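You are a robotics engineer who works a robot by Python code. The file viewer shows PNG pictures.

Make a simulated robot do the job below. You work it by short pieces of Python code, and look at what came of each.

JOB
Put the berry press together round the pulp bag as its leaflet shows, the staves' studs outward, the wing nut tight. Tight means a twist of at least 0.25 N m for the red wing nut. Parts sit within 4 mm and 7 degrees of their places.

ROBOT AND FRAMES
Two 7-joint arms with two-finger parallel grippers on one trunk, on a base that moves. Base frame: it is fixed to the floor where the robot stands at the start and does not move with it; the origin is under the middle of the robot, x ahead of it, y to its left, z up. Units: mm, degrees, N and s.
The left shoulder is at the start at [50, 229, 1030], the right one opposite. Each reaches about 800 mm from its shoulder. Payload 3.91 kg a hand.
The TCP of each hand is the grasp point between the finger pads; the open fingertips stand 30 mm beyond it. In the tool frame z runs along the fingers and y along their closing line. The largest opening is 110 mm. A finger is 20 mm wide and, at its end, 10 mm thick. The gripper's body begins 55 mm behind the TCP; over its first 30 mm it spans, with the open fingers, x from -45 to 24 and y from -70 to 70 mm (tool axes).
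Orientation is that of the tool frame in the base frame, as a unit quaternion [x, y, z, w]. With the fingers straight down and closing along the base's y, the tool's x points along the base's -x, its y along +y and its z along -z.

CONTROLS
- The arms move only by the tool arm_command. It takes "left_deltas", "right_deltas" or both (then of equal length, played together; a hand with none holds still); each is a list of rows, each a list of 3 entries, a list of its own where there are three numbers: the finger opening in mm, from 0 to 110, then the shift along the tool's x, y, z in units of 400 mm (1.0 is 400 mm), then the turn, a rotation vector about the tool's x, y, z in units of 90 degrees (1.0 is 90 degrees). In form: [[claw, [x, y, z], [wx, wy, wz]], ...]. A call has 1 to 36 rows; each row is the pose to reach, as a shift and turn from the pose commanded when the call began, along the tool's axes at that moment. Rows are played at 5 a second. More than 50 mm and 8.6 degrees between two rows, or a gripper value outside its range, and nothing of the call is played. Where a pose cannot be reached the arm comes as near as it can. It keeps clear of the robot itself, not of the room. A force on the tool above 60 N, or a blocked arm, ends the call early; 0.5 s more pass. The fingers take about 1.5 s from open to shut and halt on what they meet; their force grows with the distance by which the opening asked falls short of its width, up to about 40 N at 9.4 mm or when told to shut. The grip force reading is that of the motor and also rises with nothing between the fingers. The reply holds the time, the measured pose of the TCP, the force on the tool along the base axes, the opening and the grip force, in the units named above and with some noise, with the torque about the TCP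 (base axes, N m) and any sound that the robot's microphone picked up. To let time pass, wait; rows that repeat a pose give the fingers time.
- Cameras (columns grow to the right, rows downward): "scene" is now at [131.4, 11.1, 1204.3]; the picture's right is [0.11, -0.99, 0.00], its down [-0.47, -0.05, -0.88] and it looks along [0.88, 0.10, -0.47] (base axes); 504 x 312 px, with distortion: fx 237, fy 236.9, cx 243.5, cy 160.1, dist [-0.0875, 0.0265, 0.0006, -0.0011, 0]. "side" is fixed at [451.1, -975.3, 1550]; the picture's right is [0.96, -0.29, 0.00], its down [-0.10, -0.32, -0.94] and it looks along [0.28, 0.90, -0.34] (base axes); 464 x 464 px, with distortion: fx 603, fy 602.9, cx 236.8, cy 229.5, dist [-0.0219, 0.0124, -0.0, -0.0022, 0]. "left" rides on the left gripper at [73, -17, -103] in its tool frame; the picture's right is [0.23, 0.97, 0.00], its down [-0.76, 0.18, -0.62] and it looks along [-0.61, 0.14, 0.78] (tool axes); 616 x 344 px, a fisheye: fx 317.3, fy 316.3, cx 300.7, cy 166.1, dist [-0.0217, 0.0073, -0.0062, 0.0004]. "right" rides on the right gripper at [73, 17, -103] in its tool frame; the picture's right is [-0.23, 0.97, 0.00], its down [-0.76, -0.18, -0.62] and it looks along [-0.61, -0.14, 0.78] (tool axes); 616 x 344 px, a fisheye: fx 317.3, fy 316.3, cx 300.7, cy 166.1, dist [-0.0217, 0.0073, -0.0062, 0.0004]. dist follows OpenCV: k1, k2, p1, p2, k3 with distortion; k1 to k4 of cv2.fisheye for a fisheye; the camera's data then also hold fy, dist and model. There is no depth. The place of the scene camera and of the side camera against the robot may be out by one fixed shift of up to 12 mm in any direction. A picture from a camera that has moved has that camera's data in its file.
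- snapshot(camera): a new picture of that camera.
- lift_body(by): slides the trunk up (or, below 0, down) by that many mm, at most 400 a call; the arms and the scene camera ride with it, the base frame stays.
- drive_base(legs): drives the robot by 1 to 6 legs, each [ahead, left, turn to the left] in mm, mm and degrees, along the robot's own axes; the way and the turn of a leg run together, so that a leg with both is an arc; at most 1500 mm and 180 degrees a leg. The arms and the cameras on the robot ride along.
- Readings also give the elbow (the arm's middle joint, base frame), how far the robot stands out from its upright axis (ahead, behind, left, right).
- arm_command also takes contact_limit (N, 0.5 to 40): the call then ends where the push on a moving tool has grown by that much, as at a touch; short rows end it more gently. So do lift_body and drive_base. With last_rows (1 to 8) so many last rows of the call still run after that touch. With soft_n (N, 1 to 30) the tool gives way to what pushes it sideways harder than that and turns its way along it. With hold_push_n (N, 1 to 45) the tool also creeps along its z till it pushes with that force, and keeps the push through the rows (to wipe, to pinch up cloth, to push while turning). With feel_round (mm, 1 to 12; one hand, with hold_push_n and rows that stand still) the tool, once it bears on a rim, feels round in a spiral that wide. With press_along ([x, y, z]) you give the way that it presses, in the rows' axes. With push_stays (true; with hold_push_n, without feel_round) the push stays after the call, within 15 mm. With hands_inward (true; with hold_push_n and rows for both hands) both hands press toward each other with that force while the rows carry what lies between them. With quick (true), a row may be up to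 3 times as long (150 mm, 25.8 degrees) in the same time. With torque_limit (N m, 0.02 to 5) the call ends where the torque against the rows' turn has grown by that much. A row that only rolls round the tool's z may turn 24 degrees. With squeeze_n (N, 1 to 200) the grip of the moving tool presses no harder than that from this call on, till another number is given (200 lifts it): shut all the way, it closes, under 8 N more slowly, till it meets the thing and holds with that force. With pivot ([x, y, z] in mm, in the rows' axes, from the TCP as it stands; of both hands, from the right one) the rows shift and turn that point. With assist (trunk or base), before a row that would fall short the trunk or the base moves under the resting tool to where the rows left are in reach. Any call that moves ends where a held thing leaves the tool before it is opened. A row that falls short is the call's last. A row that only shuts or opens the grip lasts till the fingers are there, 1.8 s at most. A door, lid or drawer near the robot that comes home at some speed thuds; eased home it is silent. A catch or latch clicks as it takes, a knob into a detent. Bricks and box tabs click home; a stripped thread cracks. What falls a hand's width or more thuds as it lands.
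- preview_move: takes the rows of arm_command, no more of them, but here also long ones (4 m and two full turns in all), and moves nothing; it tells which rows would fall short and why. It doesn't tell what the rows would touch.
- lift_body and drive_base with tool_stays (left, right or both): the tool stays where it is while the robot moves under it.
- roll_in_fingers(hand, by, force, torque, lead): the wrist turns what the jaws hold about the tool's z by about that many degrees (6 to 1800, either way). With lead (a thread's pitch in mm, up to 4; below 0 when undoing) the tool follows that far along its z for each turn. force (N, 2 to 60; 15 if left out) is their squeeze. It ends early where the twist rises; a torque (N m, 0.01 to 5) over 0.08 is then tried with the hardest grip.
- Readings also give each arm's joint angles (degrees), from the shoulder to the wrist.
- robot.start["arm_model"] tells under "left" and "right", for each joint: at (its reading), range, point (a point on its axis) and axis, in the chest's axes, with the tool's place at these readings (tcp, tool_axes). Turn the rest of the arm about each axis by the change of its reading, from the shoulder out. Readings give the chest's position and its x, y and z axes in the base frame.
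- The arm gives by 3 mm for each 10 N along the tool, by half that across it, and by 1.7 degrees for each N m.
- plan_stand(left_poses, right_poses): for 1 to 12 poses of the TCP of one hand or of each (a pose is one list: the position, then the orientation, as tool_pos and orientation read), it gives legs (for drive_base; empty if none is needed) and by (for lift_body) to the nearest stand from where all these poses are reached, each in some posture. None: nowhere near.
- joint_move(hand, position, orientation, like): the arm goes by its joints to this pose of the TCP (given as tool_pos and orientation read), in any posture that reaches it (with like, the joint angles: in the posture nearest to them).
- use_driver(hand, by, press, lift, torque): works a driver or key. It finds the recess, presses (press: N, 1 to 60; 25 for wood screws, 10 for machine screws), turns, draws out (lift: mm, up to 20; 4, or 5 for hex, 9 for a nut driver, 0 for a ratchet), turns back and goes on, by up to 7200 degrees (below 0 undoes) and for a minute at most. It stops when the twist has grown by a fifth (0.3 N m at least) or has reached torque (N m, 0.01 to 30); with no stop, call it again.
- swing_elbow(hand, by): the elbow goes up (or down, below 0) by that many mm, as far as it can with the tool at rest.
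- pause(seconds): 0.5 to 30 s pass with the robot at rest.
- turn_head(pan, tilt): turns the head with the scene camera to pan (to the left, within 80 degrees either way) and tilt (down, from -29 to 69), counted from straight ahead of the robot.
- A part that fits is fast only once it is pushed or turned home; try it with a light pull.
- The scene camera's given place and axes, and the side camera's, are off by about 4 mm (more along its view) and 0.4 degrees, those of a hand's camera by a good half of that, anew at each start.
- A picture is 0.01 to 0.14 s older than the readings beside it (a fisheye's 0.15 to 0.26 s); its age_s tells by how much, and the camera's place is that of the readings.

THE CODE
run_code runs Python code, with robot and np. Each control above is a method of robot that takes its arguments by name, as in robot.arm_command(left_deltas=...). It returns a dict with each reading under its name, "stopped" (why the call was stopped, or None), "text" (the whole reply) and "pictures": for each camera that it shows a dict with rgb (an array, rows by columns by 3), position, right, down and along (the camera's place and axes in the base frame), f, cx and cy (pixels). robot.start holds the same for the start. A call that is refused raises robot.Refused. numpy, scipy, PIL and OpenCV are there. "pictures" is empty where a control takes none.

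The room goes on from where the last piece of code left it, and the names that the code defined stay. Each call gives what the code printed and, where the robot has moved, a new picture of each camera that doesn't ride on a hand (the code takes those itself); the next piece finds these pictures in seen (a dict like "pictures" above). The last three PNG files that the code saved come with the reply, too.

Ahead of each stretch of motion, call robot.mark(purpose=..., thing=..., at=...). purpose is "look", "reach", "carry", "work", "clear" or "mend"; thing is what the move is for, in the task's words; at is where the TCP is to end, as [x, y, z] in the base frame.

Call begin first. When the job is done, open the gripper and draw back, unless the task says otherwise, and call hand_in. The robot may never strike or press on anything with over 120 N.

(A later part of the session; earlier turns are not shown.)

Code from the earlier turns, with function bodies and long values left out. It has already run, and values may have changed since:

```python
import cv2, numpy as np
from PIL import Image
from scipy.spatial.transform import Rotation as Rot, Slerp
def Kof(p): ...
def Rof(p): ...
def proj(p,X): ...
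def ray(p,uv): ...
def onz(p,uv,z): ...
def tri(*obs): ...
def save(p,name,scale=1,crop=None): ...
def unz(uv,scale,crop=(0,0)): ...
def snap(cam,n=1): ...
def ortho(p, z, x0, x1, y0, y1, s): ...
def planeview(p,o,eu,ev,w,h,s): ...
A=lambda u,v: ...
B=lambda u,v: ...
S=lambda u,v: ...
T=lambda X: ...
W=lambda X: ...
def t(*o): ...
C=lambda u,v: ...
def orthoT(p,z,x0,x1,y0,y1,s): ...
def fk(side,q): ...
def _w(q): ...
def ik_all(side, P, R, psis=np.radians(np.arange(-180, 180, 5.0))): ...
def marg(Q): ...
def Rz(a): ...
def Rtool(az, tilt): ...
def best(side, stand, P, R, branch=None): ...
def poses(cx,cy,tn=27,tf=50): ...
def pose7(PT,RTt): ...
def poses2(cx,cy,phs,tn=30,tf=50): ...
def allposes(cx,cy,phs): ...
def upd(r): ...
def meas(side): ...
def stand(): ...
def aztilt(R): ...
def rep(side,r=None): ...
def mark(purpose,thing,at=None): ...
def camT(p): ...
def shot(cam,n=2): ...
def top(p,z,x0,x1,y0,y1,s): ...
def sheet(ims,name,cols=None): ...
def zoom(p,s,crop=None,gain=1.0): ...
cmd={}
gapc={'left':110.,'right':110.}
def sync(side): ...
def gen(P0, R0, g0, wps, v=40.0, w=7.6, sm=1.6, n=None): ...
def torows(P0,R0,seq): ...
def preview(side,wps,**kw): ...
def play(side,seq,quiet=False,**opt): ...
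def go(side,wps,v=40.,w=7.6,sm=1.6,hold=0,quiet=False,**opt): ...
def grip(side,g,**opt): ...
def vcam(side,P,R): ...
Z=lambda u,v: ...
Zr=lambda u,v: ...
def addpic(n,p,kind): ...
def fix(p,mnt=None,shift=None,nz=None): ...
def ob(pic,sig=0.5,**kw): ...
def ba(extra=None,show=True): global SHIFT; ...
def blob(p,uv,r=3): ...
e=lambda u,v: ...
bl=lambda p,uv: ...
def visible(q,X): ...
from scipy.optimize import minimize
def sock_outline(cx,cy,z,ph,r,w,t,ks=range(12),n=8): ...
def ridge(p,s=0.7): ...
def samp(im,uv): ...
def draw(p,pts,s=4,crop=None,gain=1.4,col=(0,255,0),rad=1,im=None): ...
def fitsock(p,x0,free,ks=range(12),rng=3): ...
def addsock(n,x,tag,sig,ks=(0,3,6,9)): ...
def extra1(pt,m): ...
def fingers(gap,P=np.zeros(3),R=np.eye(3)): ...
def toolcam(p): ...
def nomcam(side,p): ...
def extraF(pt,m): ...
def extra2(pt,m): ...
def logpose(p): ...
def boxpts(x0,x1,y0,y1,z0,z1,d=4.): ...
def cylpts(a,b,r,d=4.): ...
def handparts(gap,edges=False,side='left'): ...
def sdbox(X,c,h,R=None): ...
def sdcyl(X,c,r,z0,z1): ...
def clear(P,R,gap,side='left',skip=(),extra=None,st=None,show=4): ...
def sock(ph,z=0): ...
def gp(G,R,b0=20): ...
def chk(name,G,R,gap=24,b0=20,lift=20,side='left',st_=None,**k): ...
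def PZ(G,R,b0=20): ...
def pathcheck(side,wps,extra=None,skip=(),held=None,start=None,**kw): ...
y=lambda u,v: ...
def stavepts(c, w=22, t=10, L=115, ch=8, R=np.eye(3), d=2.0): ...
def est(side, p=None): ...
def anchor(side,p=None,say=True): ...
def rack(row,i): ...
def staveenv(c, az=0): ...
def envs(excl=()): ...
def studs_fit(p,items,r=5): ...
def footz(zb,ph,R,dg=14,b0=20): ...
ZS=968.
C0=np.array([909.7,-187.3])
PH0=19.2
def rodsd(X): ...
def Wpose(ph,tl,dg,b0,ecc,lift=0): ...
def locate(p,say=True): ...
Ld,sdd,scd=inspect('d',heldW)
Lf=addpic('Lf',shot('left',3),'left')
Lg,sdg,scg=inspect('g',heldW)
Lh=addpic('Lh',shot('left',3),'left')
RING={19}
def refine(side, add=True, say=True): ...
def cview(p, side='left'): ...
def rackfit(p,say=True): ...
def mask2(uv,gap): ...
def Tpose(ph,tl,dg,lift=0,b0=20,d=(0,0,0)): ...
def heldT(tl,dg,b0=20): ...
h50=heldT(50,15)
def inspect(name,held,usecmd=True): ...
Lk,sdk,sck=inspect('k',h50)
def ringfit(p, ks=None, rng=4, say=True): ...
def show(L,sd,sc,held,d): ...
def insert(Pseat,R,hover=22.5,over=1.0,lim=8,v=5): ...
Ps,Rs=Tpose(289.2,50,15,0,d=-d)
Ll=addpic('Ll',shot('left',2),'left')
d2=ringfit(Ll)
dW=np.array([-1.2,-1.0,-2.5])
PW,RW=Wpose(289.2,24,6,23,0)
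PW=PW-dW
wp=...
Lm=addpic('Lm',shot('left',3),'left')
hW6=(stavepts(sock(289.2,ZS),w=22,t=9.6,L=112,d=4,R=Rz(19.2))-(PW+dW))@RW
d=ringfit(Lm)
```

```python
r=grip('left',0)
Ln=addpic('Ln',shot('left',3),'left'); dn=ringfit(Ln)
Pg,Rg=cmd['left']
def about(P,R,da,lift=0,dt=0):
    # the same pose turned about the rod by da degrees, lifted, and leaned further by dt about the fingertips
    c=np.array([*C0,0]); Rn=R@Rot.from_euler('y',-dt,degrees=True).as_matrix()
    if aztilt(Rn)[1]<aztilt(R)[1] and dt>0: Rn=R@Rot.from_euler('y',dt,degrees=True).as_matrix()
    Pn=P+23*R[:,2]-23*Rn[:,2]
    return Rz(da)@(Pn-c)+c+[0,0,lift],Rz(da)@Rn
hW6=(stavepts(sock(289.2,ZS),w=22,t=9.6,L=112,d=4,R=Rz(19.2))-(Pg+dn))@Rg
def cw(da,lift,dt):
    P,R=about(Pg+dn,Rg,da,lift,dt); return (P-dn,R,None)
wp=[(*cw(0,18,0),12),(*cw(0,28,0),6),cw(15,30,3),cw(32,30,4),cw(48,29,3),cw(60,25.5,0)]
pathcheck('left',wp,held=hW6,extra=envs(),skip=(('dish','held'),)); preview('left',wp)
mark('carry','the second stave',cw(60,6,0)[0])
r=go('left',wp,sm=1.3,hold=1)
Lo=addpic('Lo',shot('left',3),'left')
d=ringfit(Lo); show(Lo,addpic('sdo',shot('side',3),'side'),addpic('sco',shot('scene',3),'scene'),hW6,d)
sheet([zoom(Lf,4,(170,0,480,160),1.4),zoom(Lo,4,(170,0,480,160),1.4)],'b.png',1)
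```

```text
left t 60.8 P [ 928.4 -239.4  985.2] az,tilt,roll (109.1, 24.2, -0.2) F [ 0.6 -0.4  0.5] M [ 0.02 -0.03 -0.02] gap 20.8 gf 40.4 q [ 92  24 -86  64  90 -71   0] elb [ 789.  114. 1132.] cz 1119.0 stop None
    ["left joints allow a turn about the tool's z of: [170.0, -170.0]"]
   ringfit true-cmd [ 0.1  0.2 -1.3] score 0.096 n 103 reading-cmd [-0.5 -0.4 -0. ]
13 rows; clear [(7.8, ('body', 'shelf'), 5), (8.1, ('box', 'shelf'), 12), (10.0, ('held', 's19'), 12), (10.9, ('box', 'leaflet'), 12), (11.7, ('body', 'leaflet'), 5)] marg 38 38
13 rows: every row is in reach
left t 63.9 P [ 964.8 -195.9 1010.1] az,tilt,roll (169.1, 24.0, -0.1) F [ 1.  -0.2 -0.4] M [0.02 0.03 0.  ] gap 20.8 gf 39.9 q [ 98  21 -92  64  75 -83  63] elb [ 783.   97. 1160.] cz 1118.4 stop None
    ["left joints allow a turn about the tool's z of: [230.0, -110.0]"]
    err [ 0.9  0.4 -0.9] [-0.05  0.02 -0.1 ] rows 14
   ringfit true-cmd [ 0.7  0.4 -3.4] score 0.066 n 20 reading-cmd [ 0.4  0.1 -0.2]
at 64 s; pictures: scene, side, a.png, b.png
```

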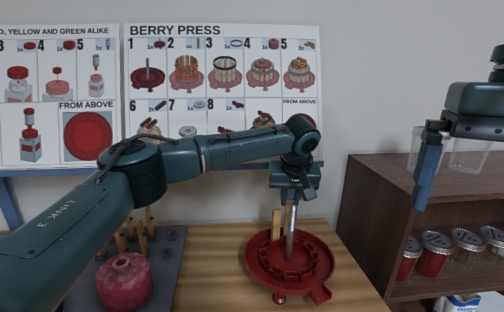

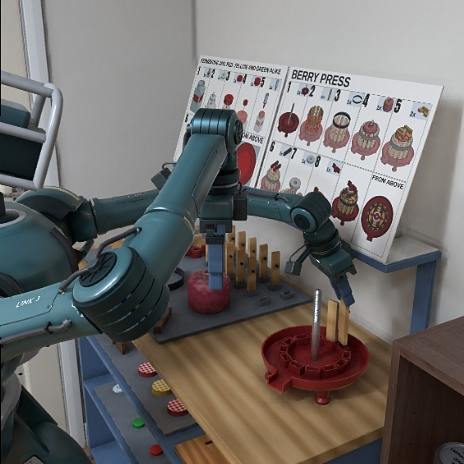

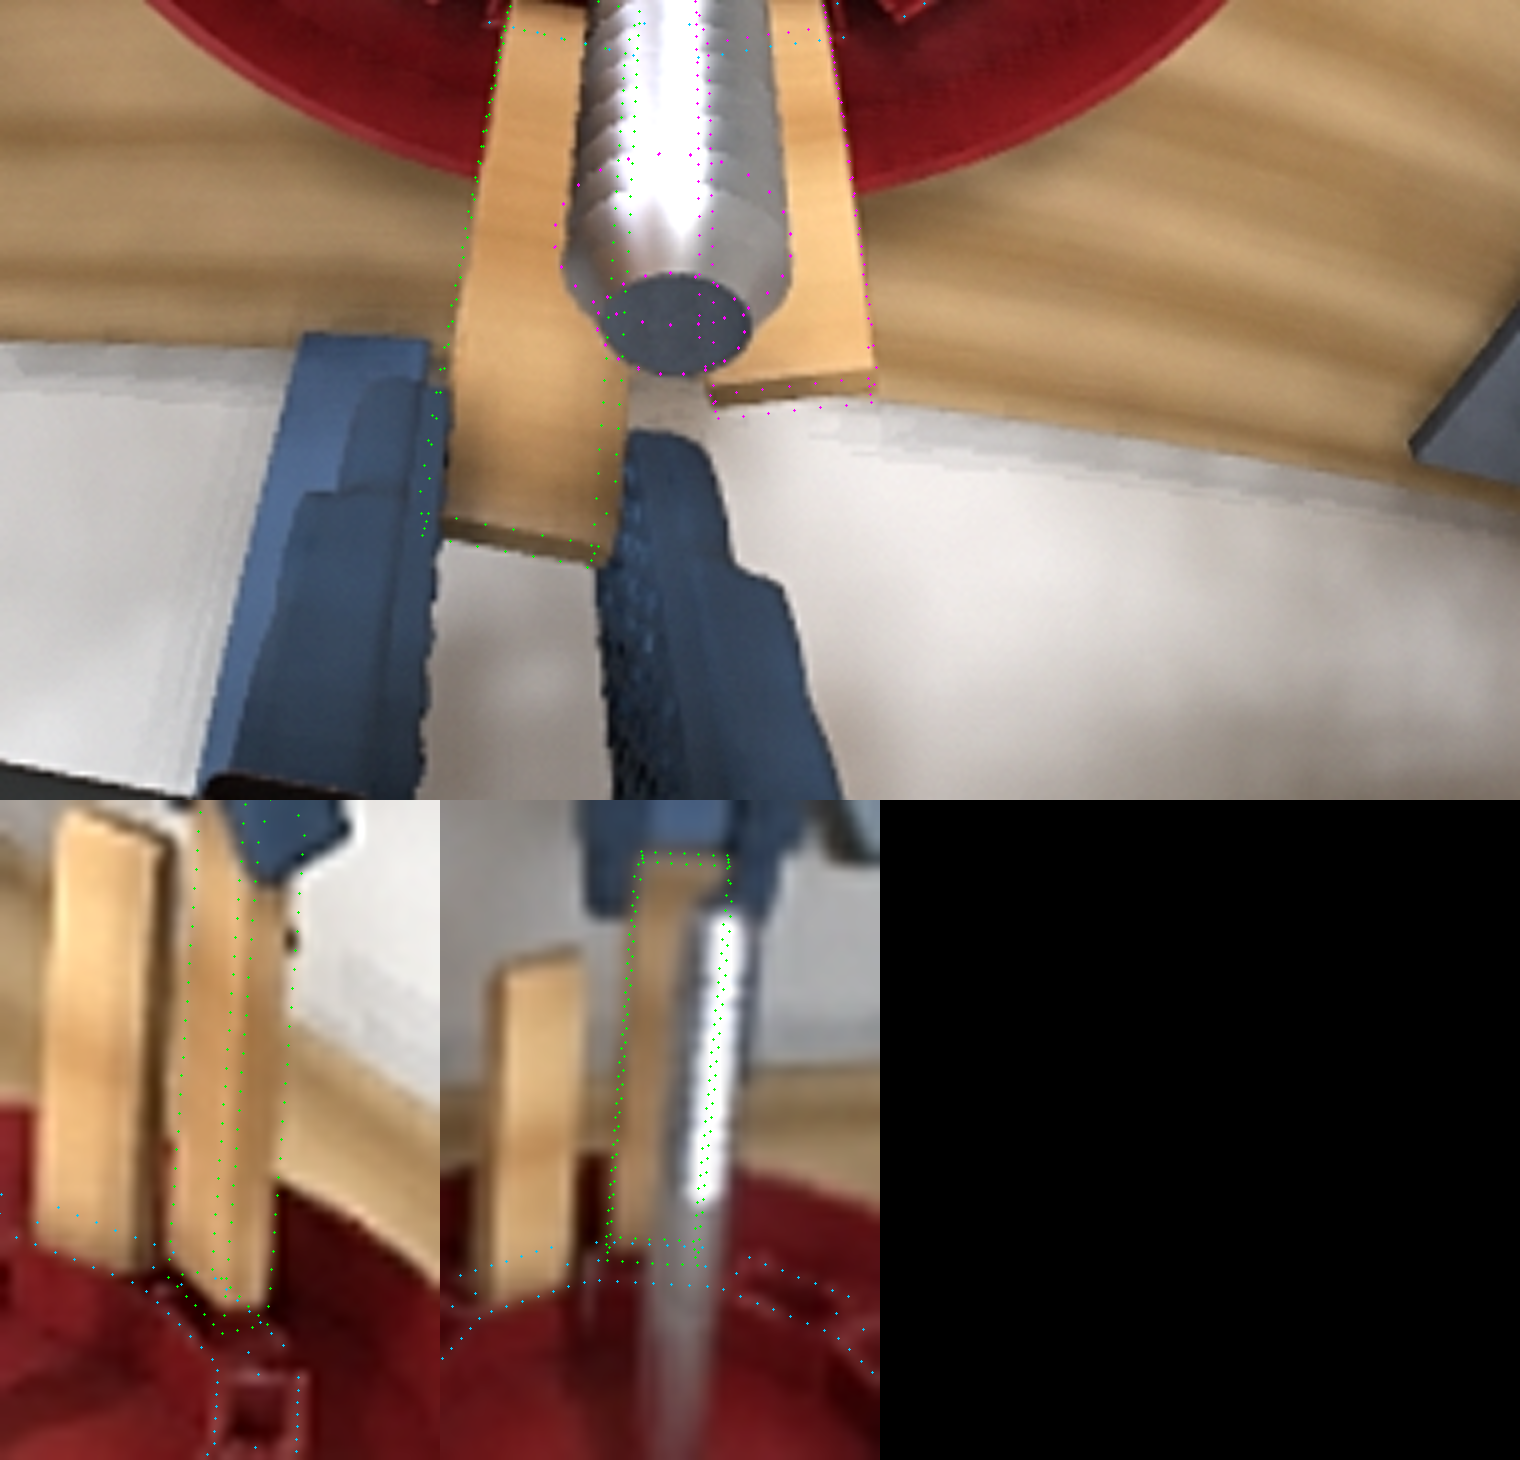

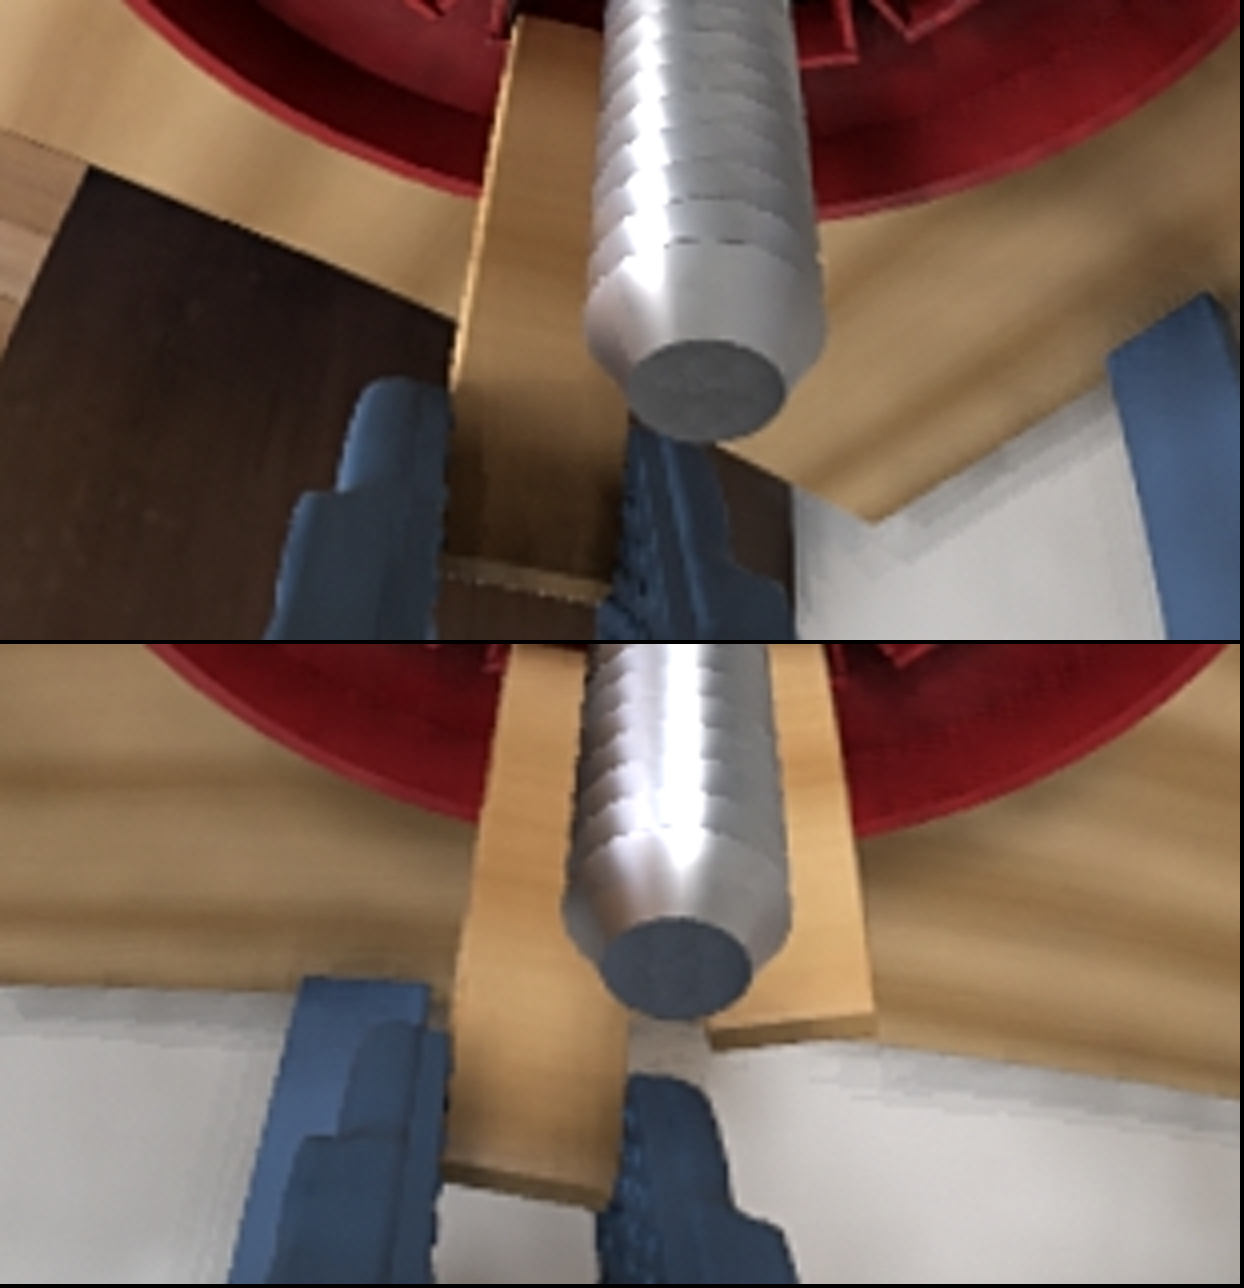

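```python
P,R=cmd['left']; er=np.array([np.cos(np.radians(349.2)),np.sin(np.radians(349.2)),0]); et=np.cross([0,0,1],er)
foot=(hW6@R.T+P); foot=foot[foot[:,2]<foot[:,2].min()+1].mean(0)
E=Rot.from_rotvec(er*np.radians(0.7)).as_matrix(); print('top moves along et by',(E@np.array([0,0,112.]))@et)
R2=E@R; P2=E@(P-foot)+foot-0.9*et
r=go('left',[(P2-[0,0,2],R2,None,3),(P2-[0,0,18.5],R2,None,4)],sm=0.8,contact_limit=4)
Lp=addpic('Lp',shot('left',3),'left'); d=ringfit(Lp); print('foot',(hW6@R2.T+cmd['left'][0]+d)[:,2].min())
sheet([zoom(Lp,5,(170,0,480,190),1.4)],'a.png')
sheet([zoom(shot('side',3),12,(310,280,370,360),1.5),zoom(shot('scene',3),12,(260,185,320,265),1.6)],'b.png')
```

```text
top moves along et by -1.368304093547683
left t 65.4 P [ 964.4 -198.1 1002.4] az,tilt,roll (169.2, 24.0, 0.4) F [ 0.6 -0.   0.2] M [-0.01 -0.01 -0.01] gap 20.8 gf 40.4 q [ 97  20 -92  63  75 -83  63] elb [ 780.   96. 1154.] cz 1118.3 stop stopped in row 5 (left hand): the force on the tool changed by as much as was asked; the commanded pose now lies on the row's line, as far along as the tool got
    ["left joints allow a turn about the tool's z of: [230.0, -110.0]", "stopped in row 5 (left hand): the force on the tool changed by as much as was asked; the commanded pose now lies on the row's line, as far along as the tool got"]
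   ringfit true-cmd [-2.4 -1.6  0.4] score 0.079 n 38 reading-cmd [-0.  -0.3  0.8]
foot 874.3946875833885
at 65 s; pictures: scene, side, a.png, b.png
```

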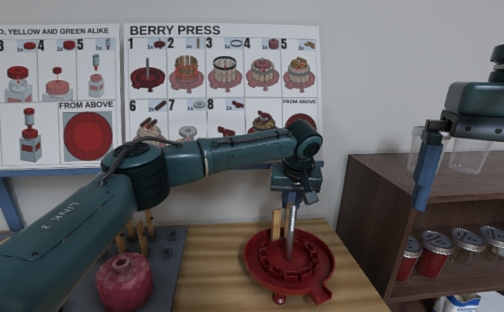

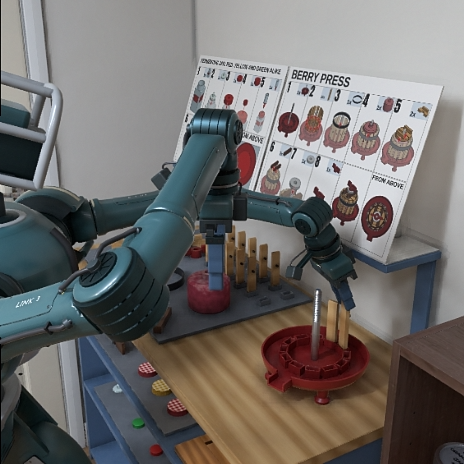

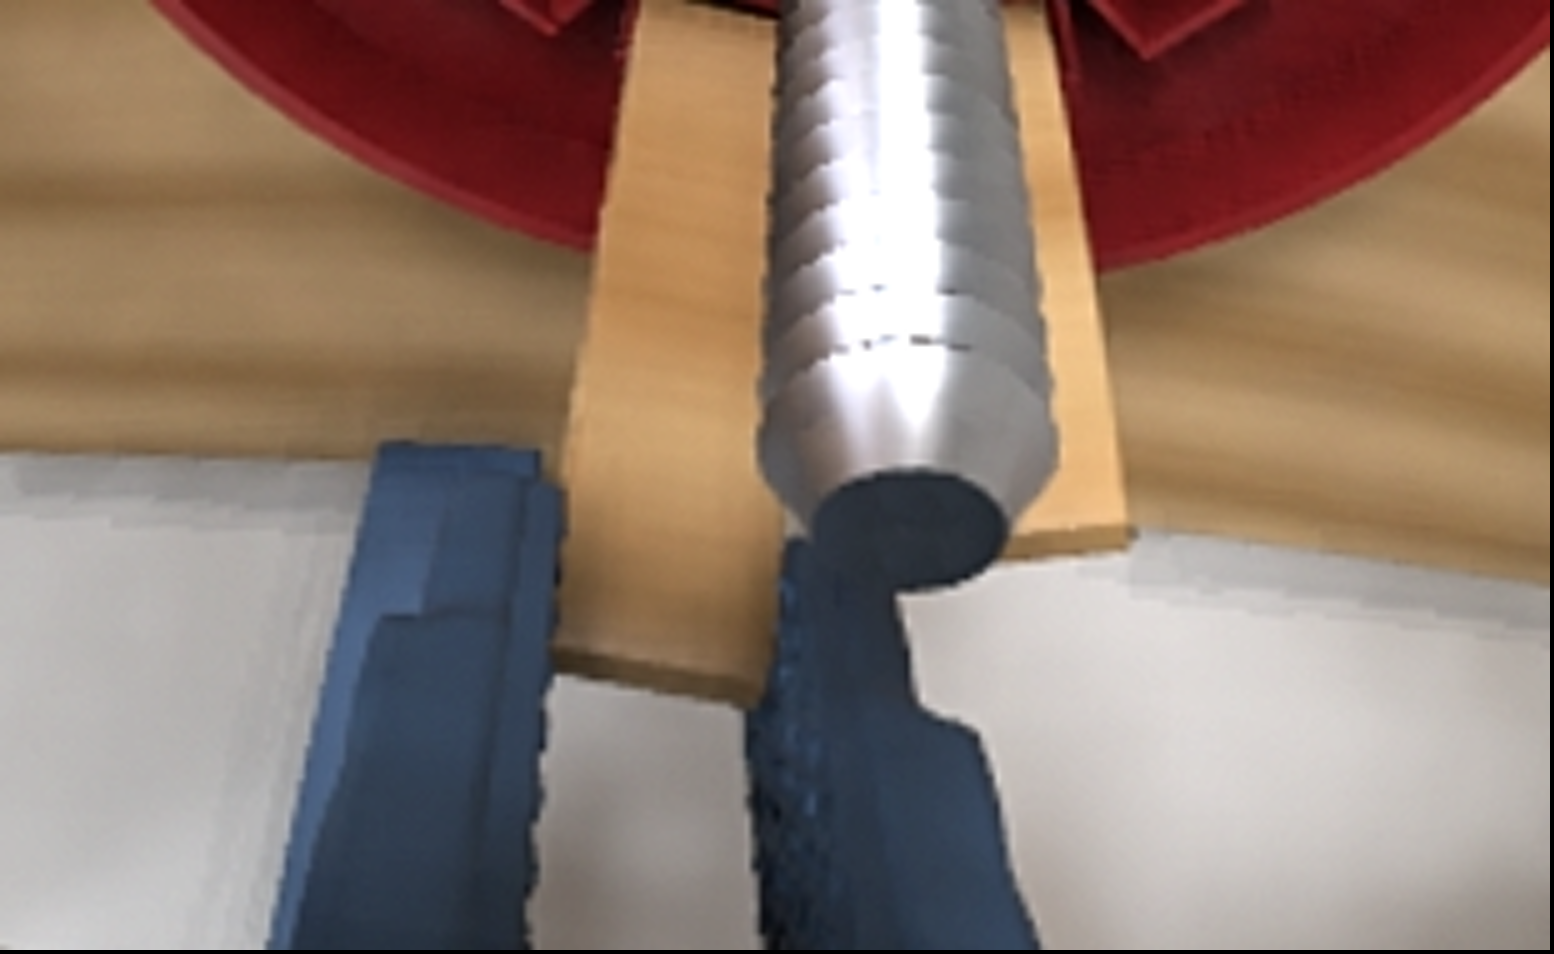

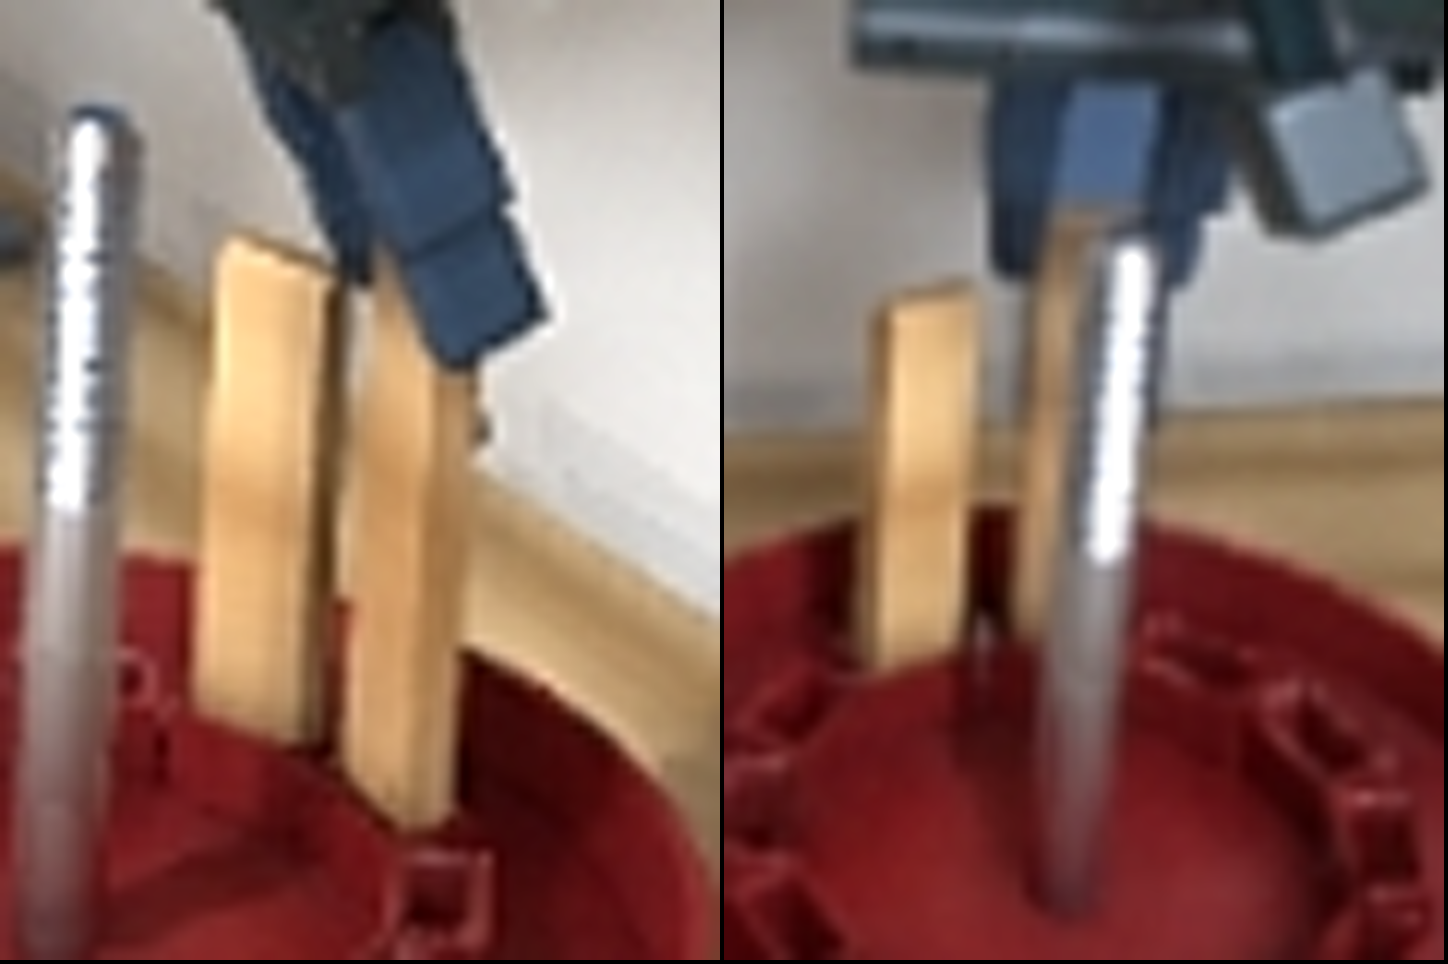

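```python
print(hW6.mean(0))
hW6c=hW6.copy(); hW6c[:,1]-=hW6[:,1].mean()
P,R=cmd['left']; X=hW6c@R.T+P+d; ft=X[X[:,2]<X[:,2].min()+1.5].mean(0)-sock(349.2); print('foot radial,tang,z',ft@er,ft@et,ft[2])
show(Lp,addpic('sdp',shot('side',5),'side'),addpic('scp',shot('scene',5),'scene'),hW6c,d)
sheet([zoom(Lh,14,(270,0,400,40),2.0),zoom(Lp,14,(270,0,400,40),2.0),zoom(Lg,14,(270,0,400,40),2.0)],'b.png',1)
```

```text
[20.3  -1.39 70.03]
foot radial,tang,z -1.2927847274074364 -1.5154546937595965 874.5380006784885
at 65 s; pictures: a.png, b.png
```

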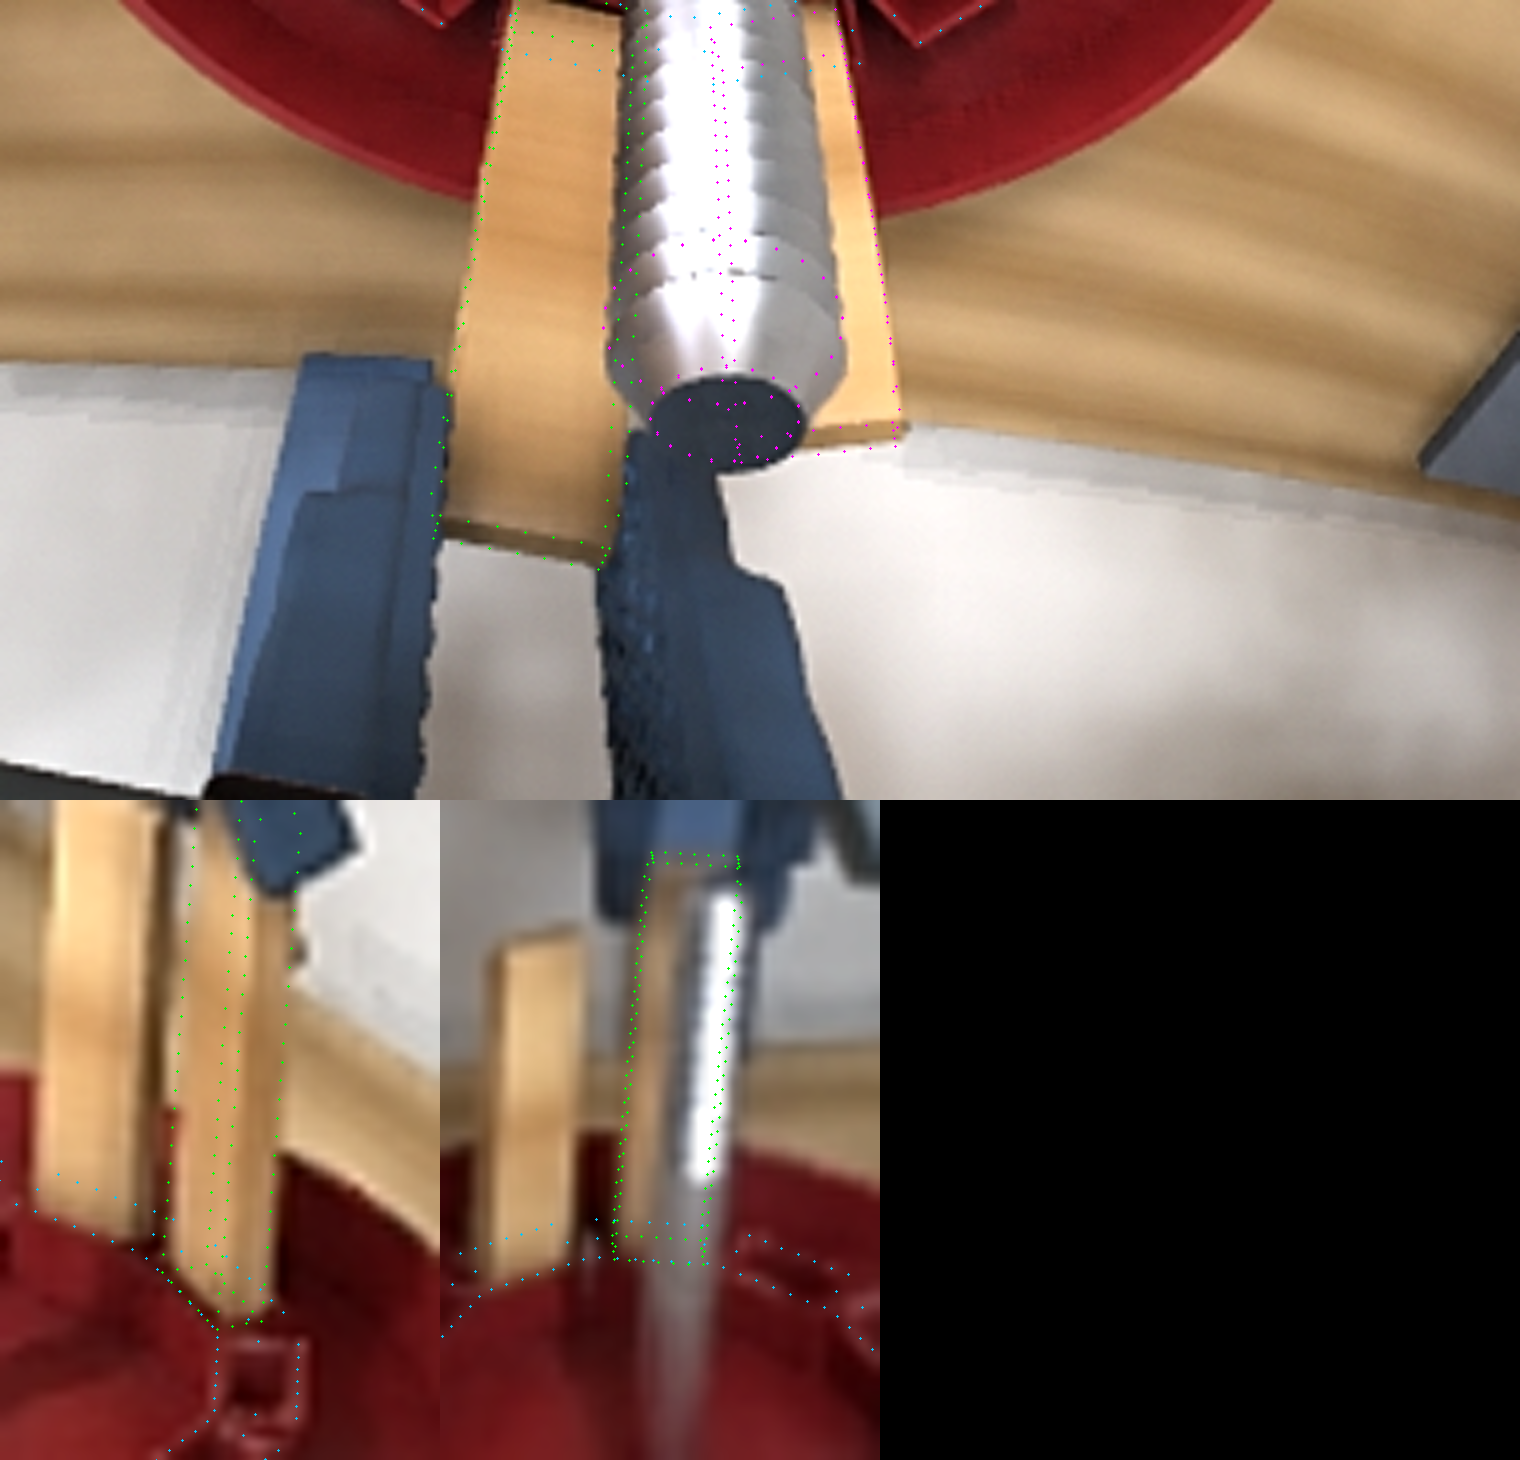

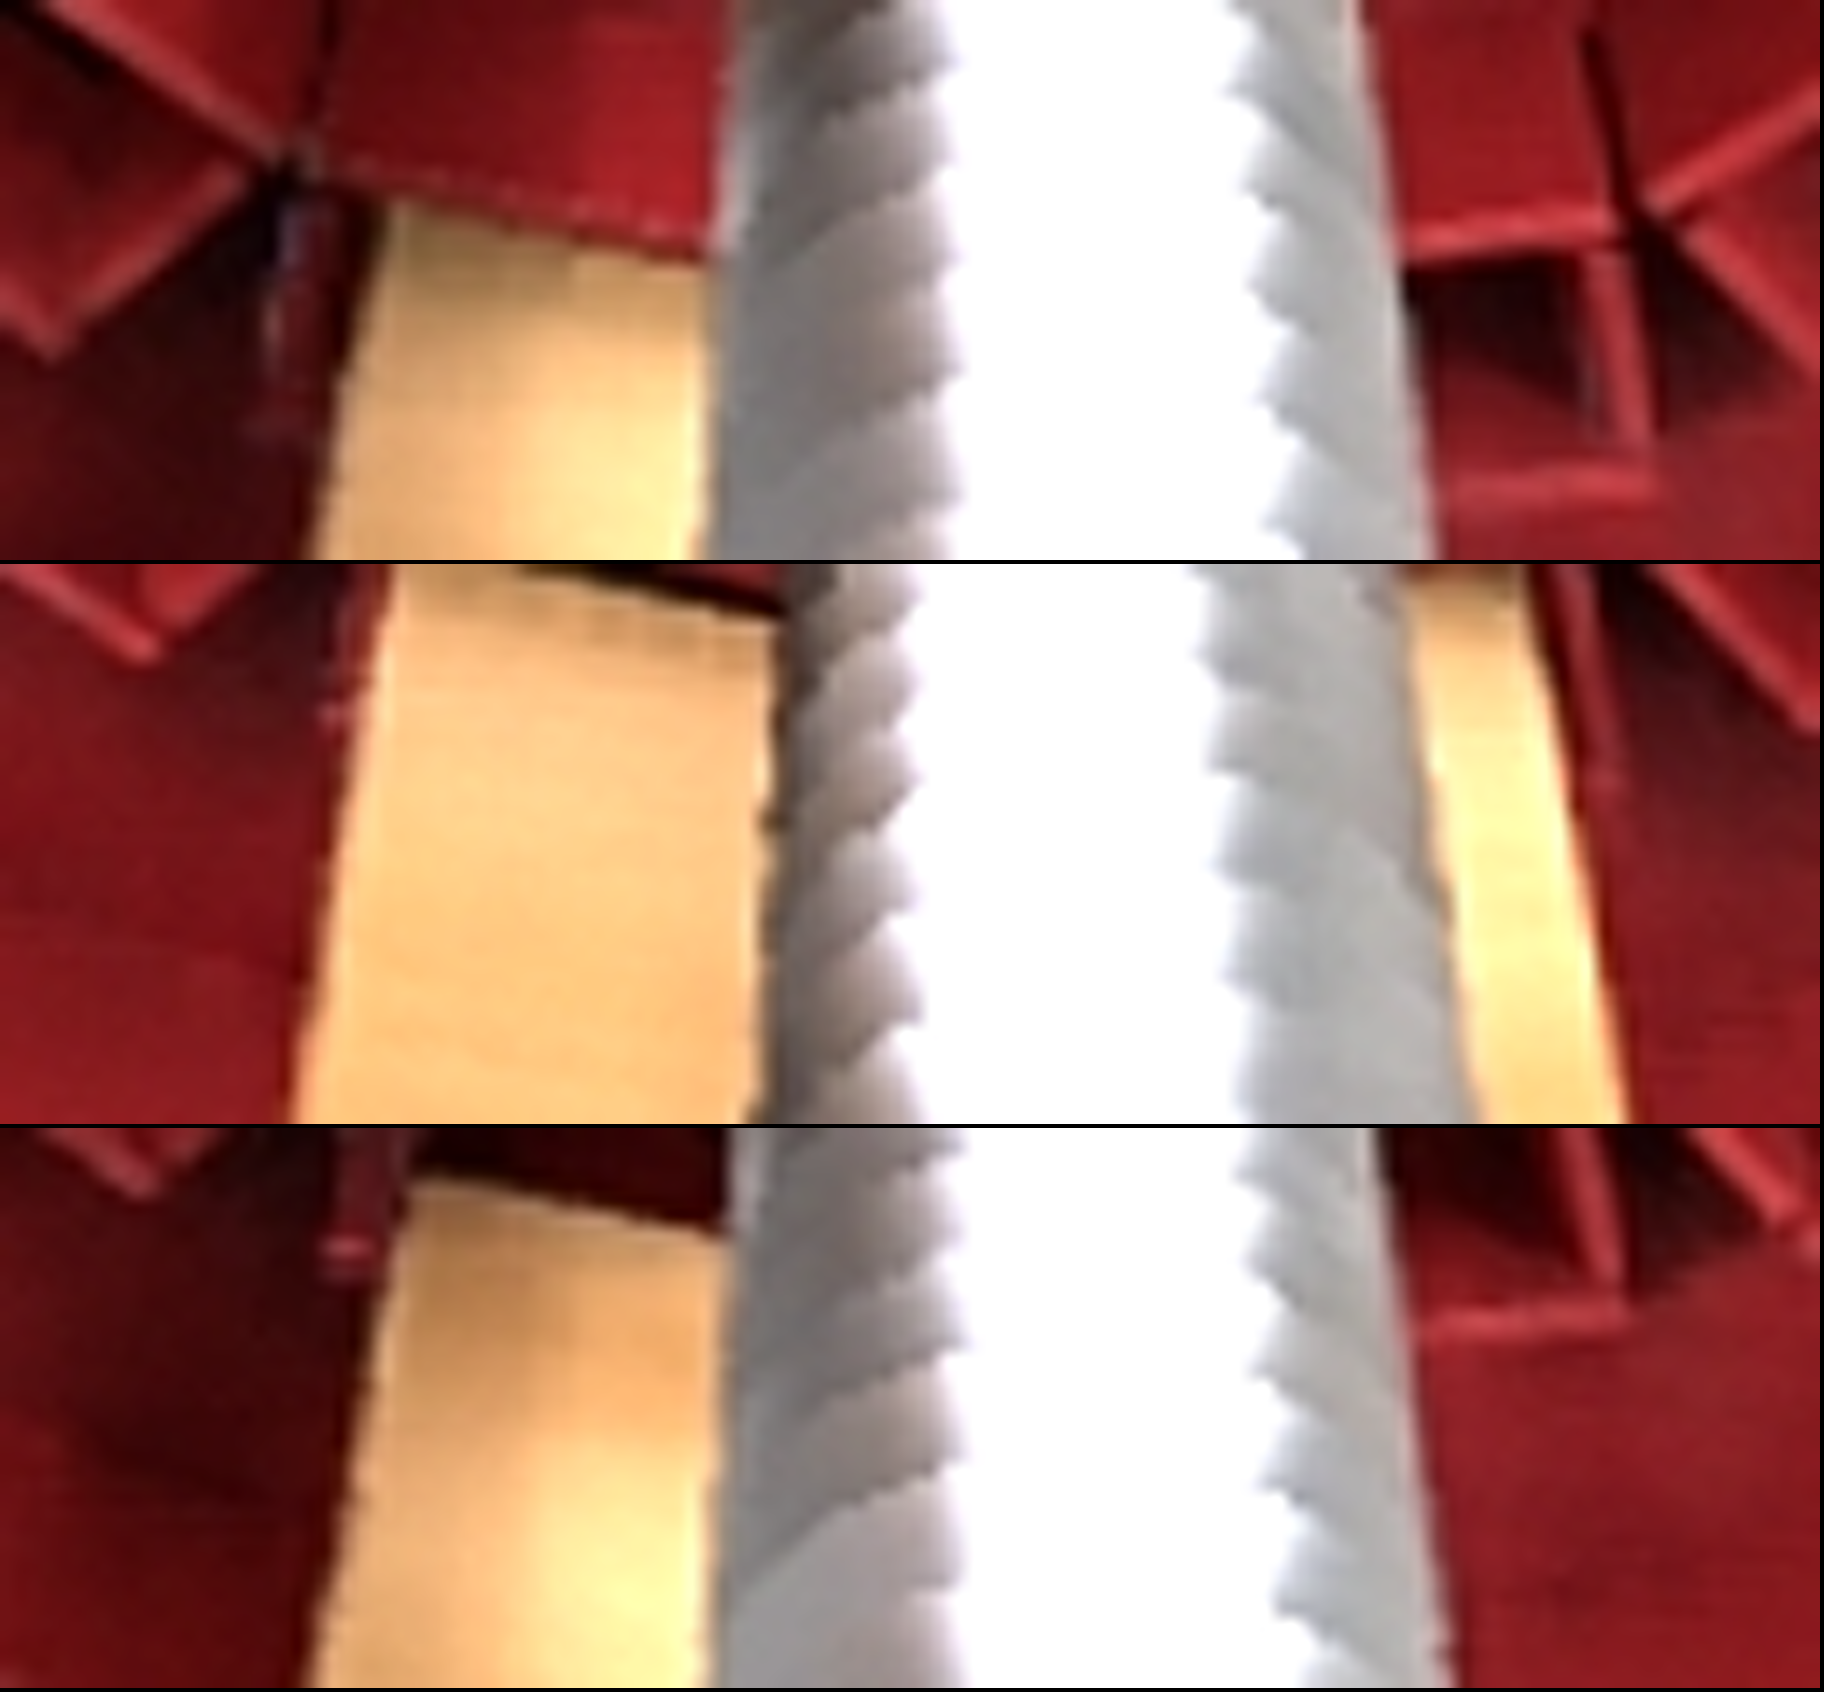

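```python
def play(side,seq,quiet=False,**opt):
    r=None
    k=int(np.ceil(len(seq)/36)); m=int(np.ceil(len(seq)/k))
    for i in range(0,len(seq),m):
        s=seq[i:i+m]; P0,R0=cmd[side]
        r=upd(robot.arm_command(**{side+'_deltas':torows(P0,R0,s)},**opt))
        gapc[side]=s[-1][2]
        if any(o in opt for o in ('hold_push_n','soft_n')): sync(side)
        elif r['stopped']:
            Pm,Rm=meas(side); pts=[(P0,R0)]+[(a,b) for a,b,c in s]; bst=None
            for (Pa,Ra),(Pb,Rb) in zip(pts[:-1],pts[1:]):
                rv=Rot.from_matrix(Ra.T@Rb).as_rotvec()
                for u in np.linspace(0,1,21):
                    P=Pa+u*(Pb-Pa); R=Ra@Rot.from_rotvec(rv*u).as_matrix(); c=np.linalg.norm(P-Pm)**2+(np.degrees(Rot.from_matrix(R.T@Rm).magnitude())*3)**2
                    if bst is None or c<bst[0]: bst=(c,P,R)
            cmd[side]=(bst[1],bst[2]) if bst[0]<25 else (Pm,Rm)
        else: cmd[side]=(s[-1][0],s[-1][1])
        if r['stopped']: break
    if not quiet or r['stopped']: rep(side,r)
    return r
cmd['left']=(np.array([P2[0],P2[1],1002.9]),R2)
P=cmd['left'][0]+1.5*et+0.3*er
mark('mend','the second stave, caught on the socket mouth',P-[0,0,12])
r=go('left',[(P,None,None,2),(P-[0,0,12],None,None,4)],sm=0.6,contact_limit=7)
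Lq=addpic('Lq',shot('left',3),'left'); d=ringfit(Lq); print('foot',(hW6c@R2.T+cmd['left'][0]+d)[:,2].min())
sheet([zoom(Lq,5,(170,0,480,190),1.4)],'a.png')
sheet([zoom(shot('side',3),12,(310,280,370,360),1.5),zoom(shot('scene',3),12,(260,185,320,265),1.6)],'b.png')
```

```text
left t 66.8 P [ 966.1 -197.   990.4] az,tilt,roll (169.1, 23.9, 0.4) F [-0.3 -0.1  0.7] M [ 0.03  0.   -0.02] gap 20.8 gf 40.2 q [ 96  21 -92  64  74 -82  63] elb [ 784.   96. 1149.] cz 1118.4 stop None
    ["left joints allow a turn about the tool's z of: [230.0, -110.0]"]
    err [ 2.1  0.4 -0.5] [-0.25  0.17 -0.12] rows 5
   ringfit true-cmd [ 1.4 -0.9 -1.9] score 0.064 n 83 reading-cmd [ 1.3 -0.2 -0.3]
foot 860.6155898064726
at 67 s; pictures: scene, side, a.png, b.png
```

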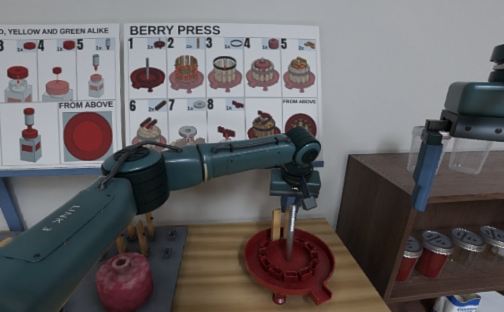

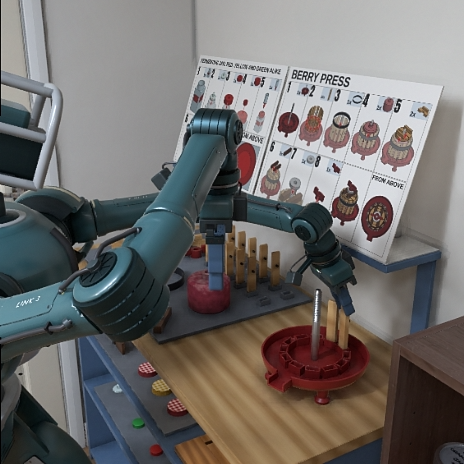

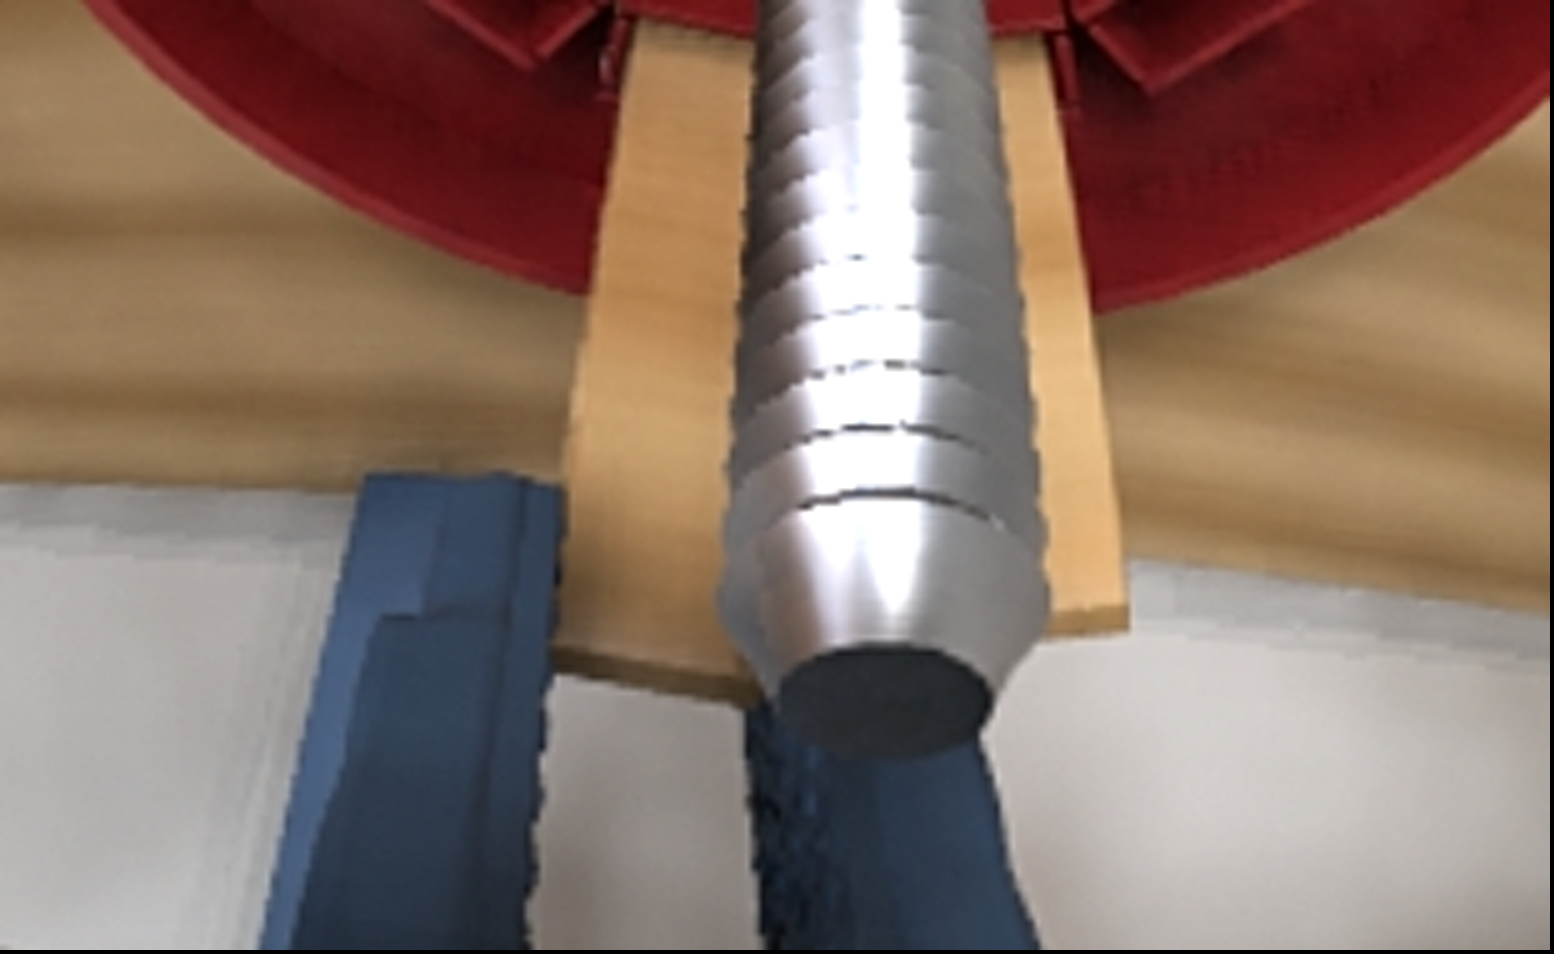

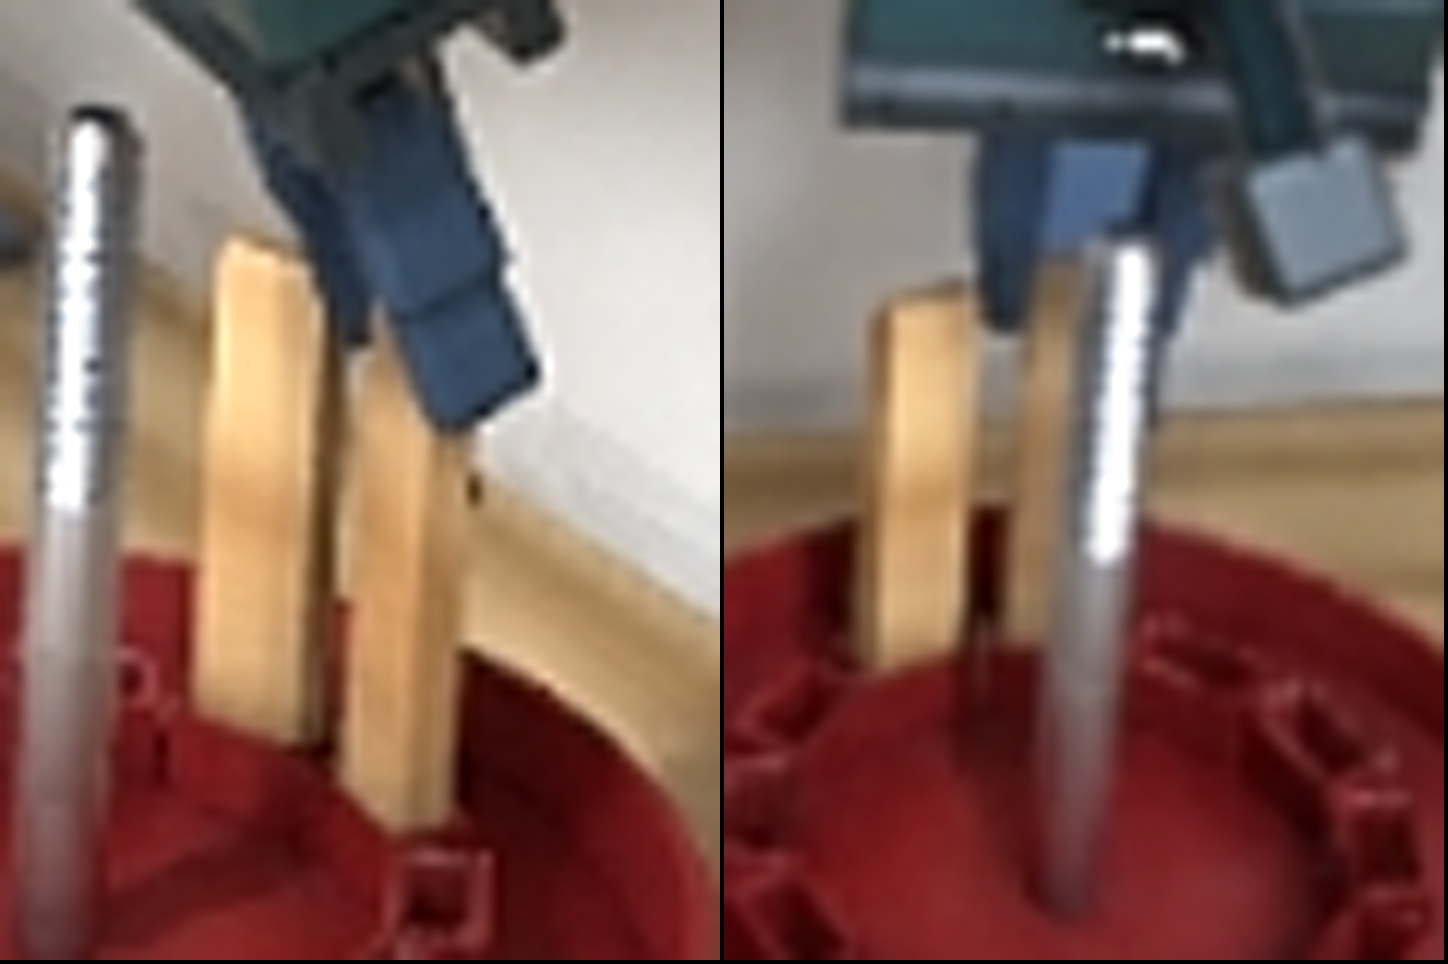

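```python
P=cmd['left'][0]-1.4*et; R=cmd['left'][1]
mark('clear','the second stave',P+[0,0,26])
r=play('left',[(P,R,24.5),(P,R,24.5),(P,R,24.5)])
Lr=addpic('Lr',shot('left',3),'left')
sheet([zoom(Lr,5,(170,0,480,190),1.4)],'a.png')
sheet([zoom(shot('side',3),12,(310,280,370,360),1.5),zoom(shot('scene',3),12,(260,185,320,265),1.6)],'b.png')
```

```text
left t 67.5 P [ 965.4 -197.6  991. ] az,tilt,roll (169.2, 24.0, 0.5) F [0.8 0.2 0. ] M [-0.03  0.03  0.  ] gap 24.7 gf 0.0 q [ 96  21 -92  64  74 -82  63] elb [ 785.   94. 1151.] cz 1118.4 stop None
    ["left joints allow a turn about the tool's z of: [230.0, -110.0]"]
at 68 s; pictures: scene, side, a.png, b.png
```

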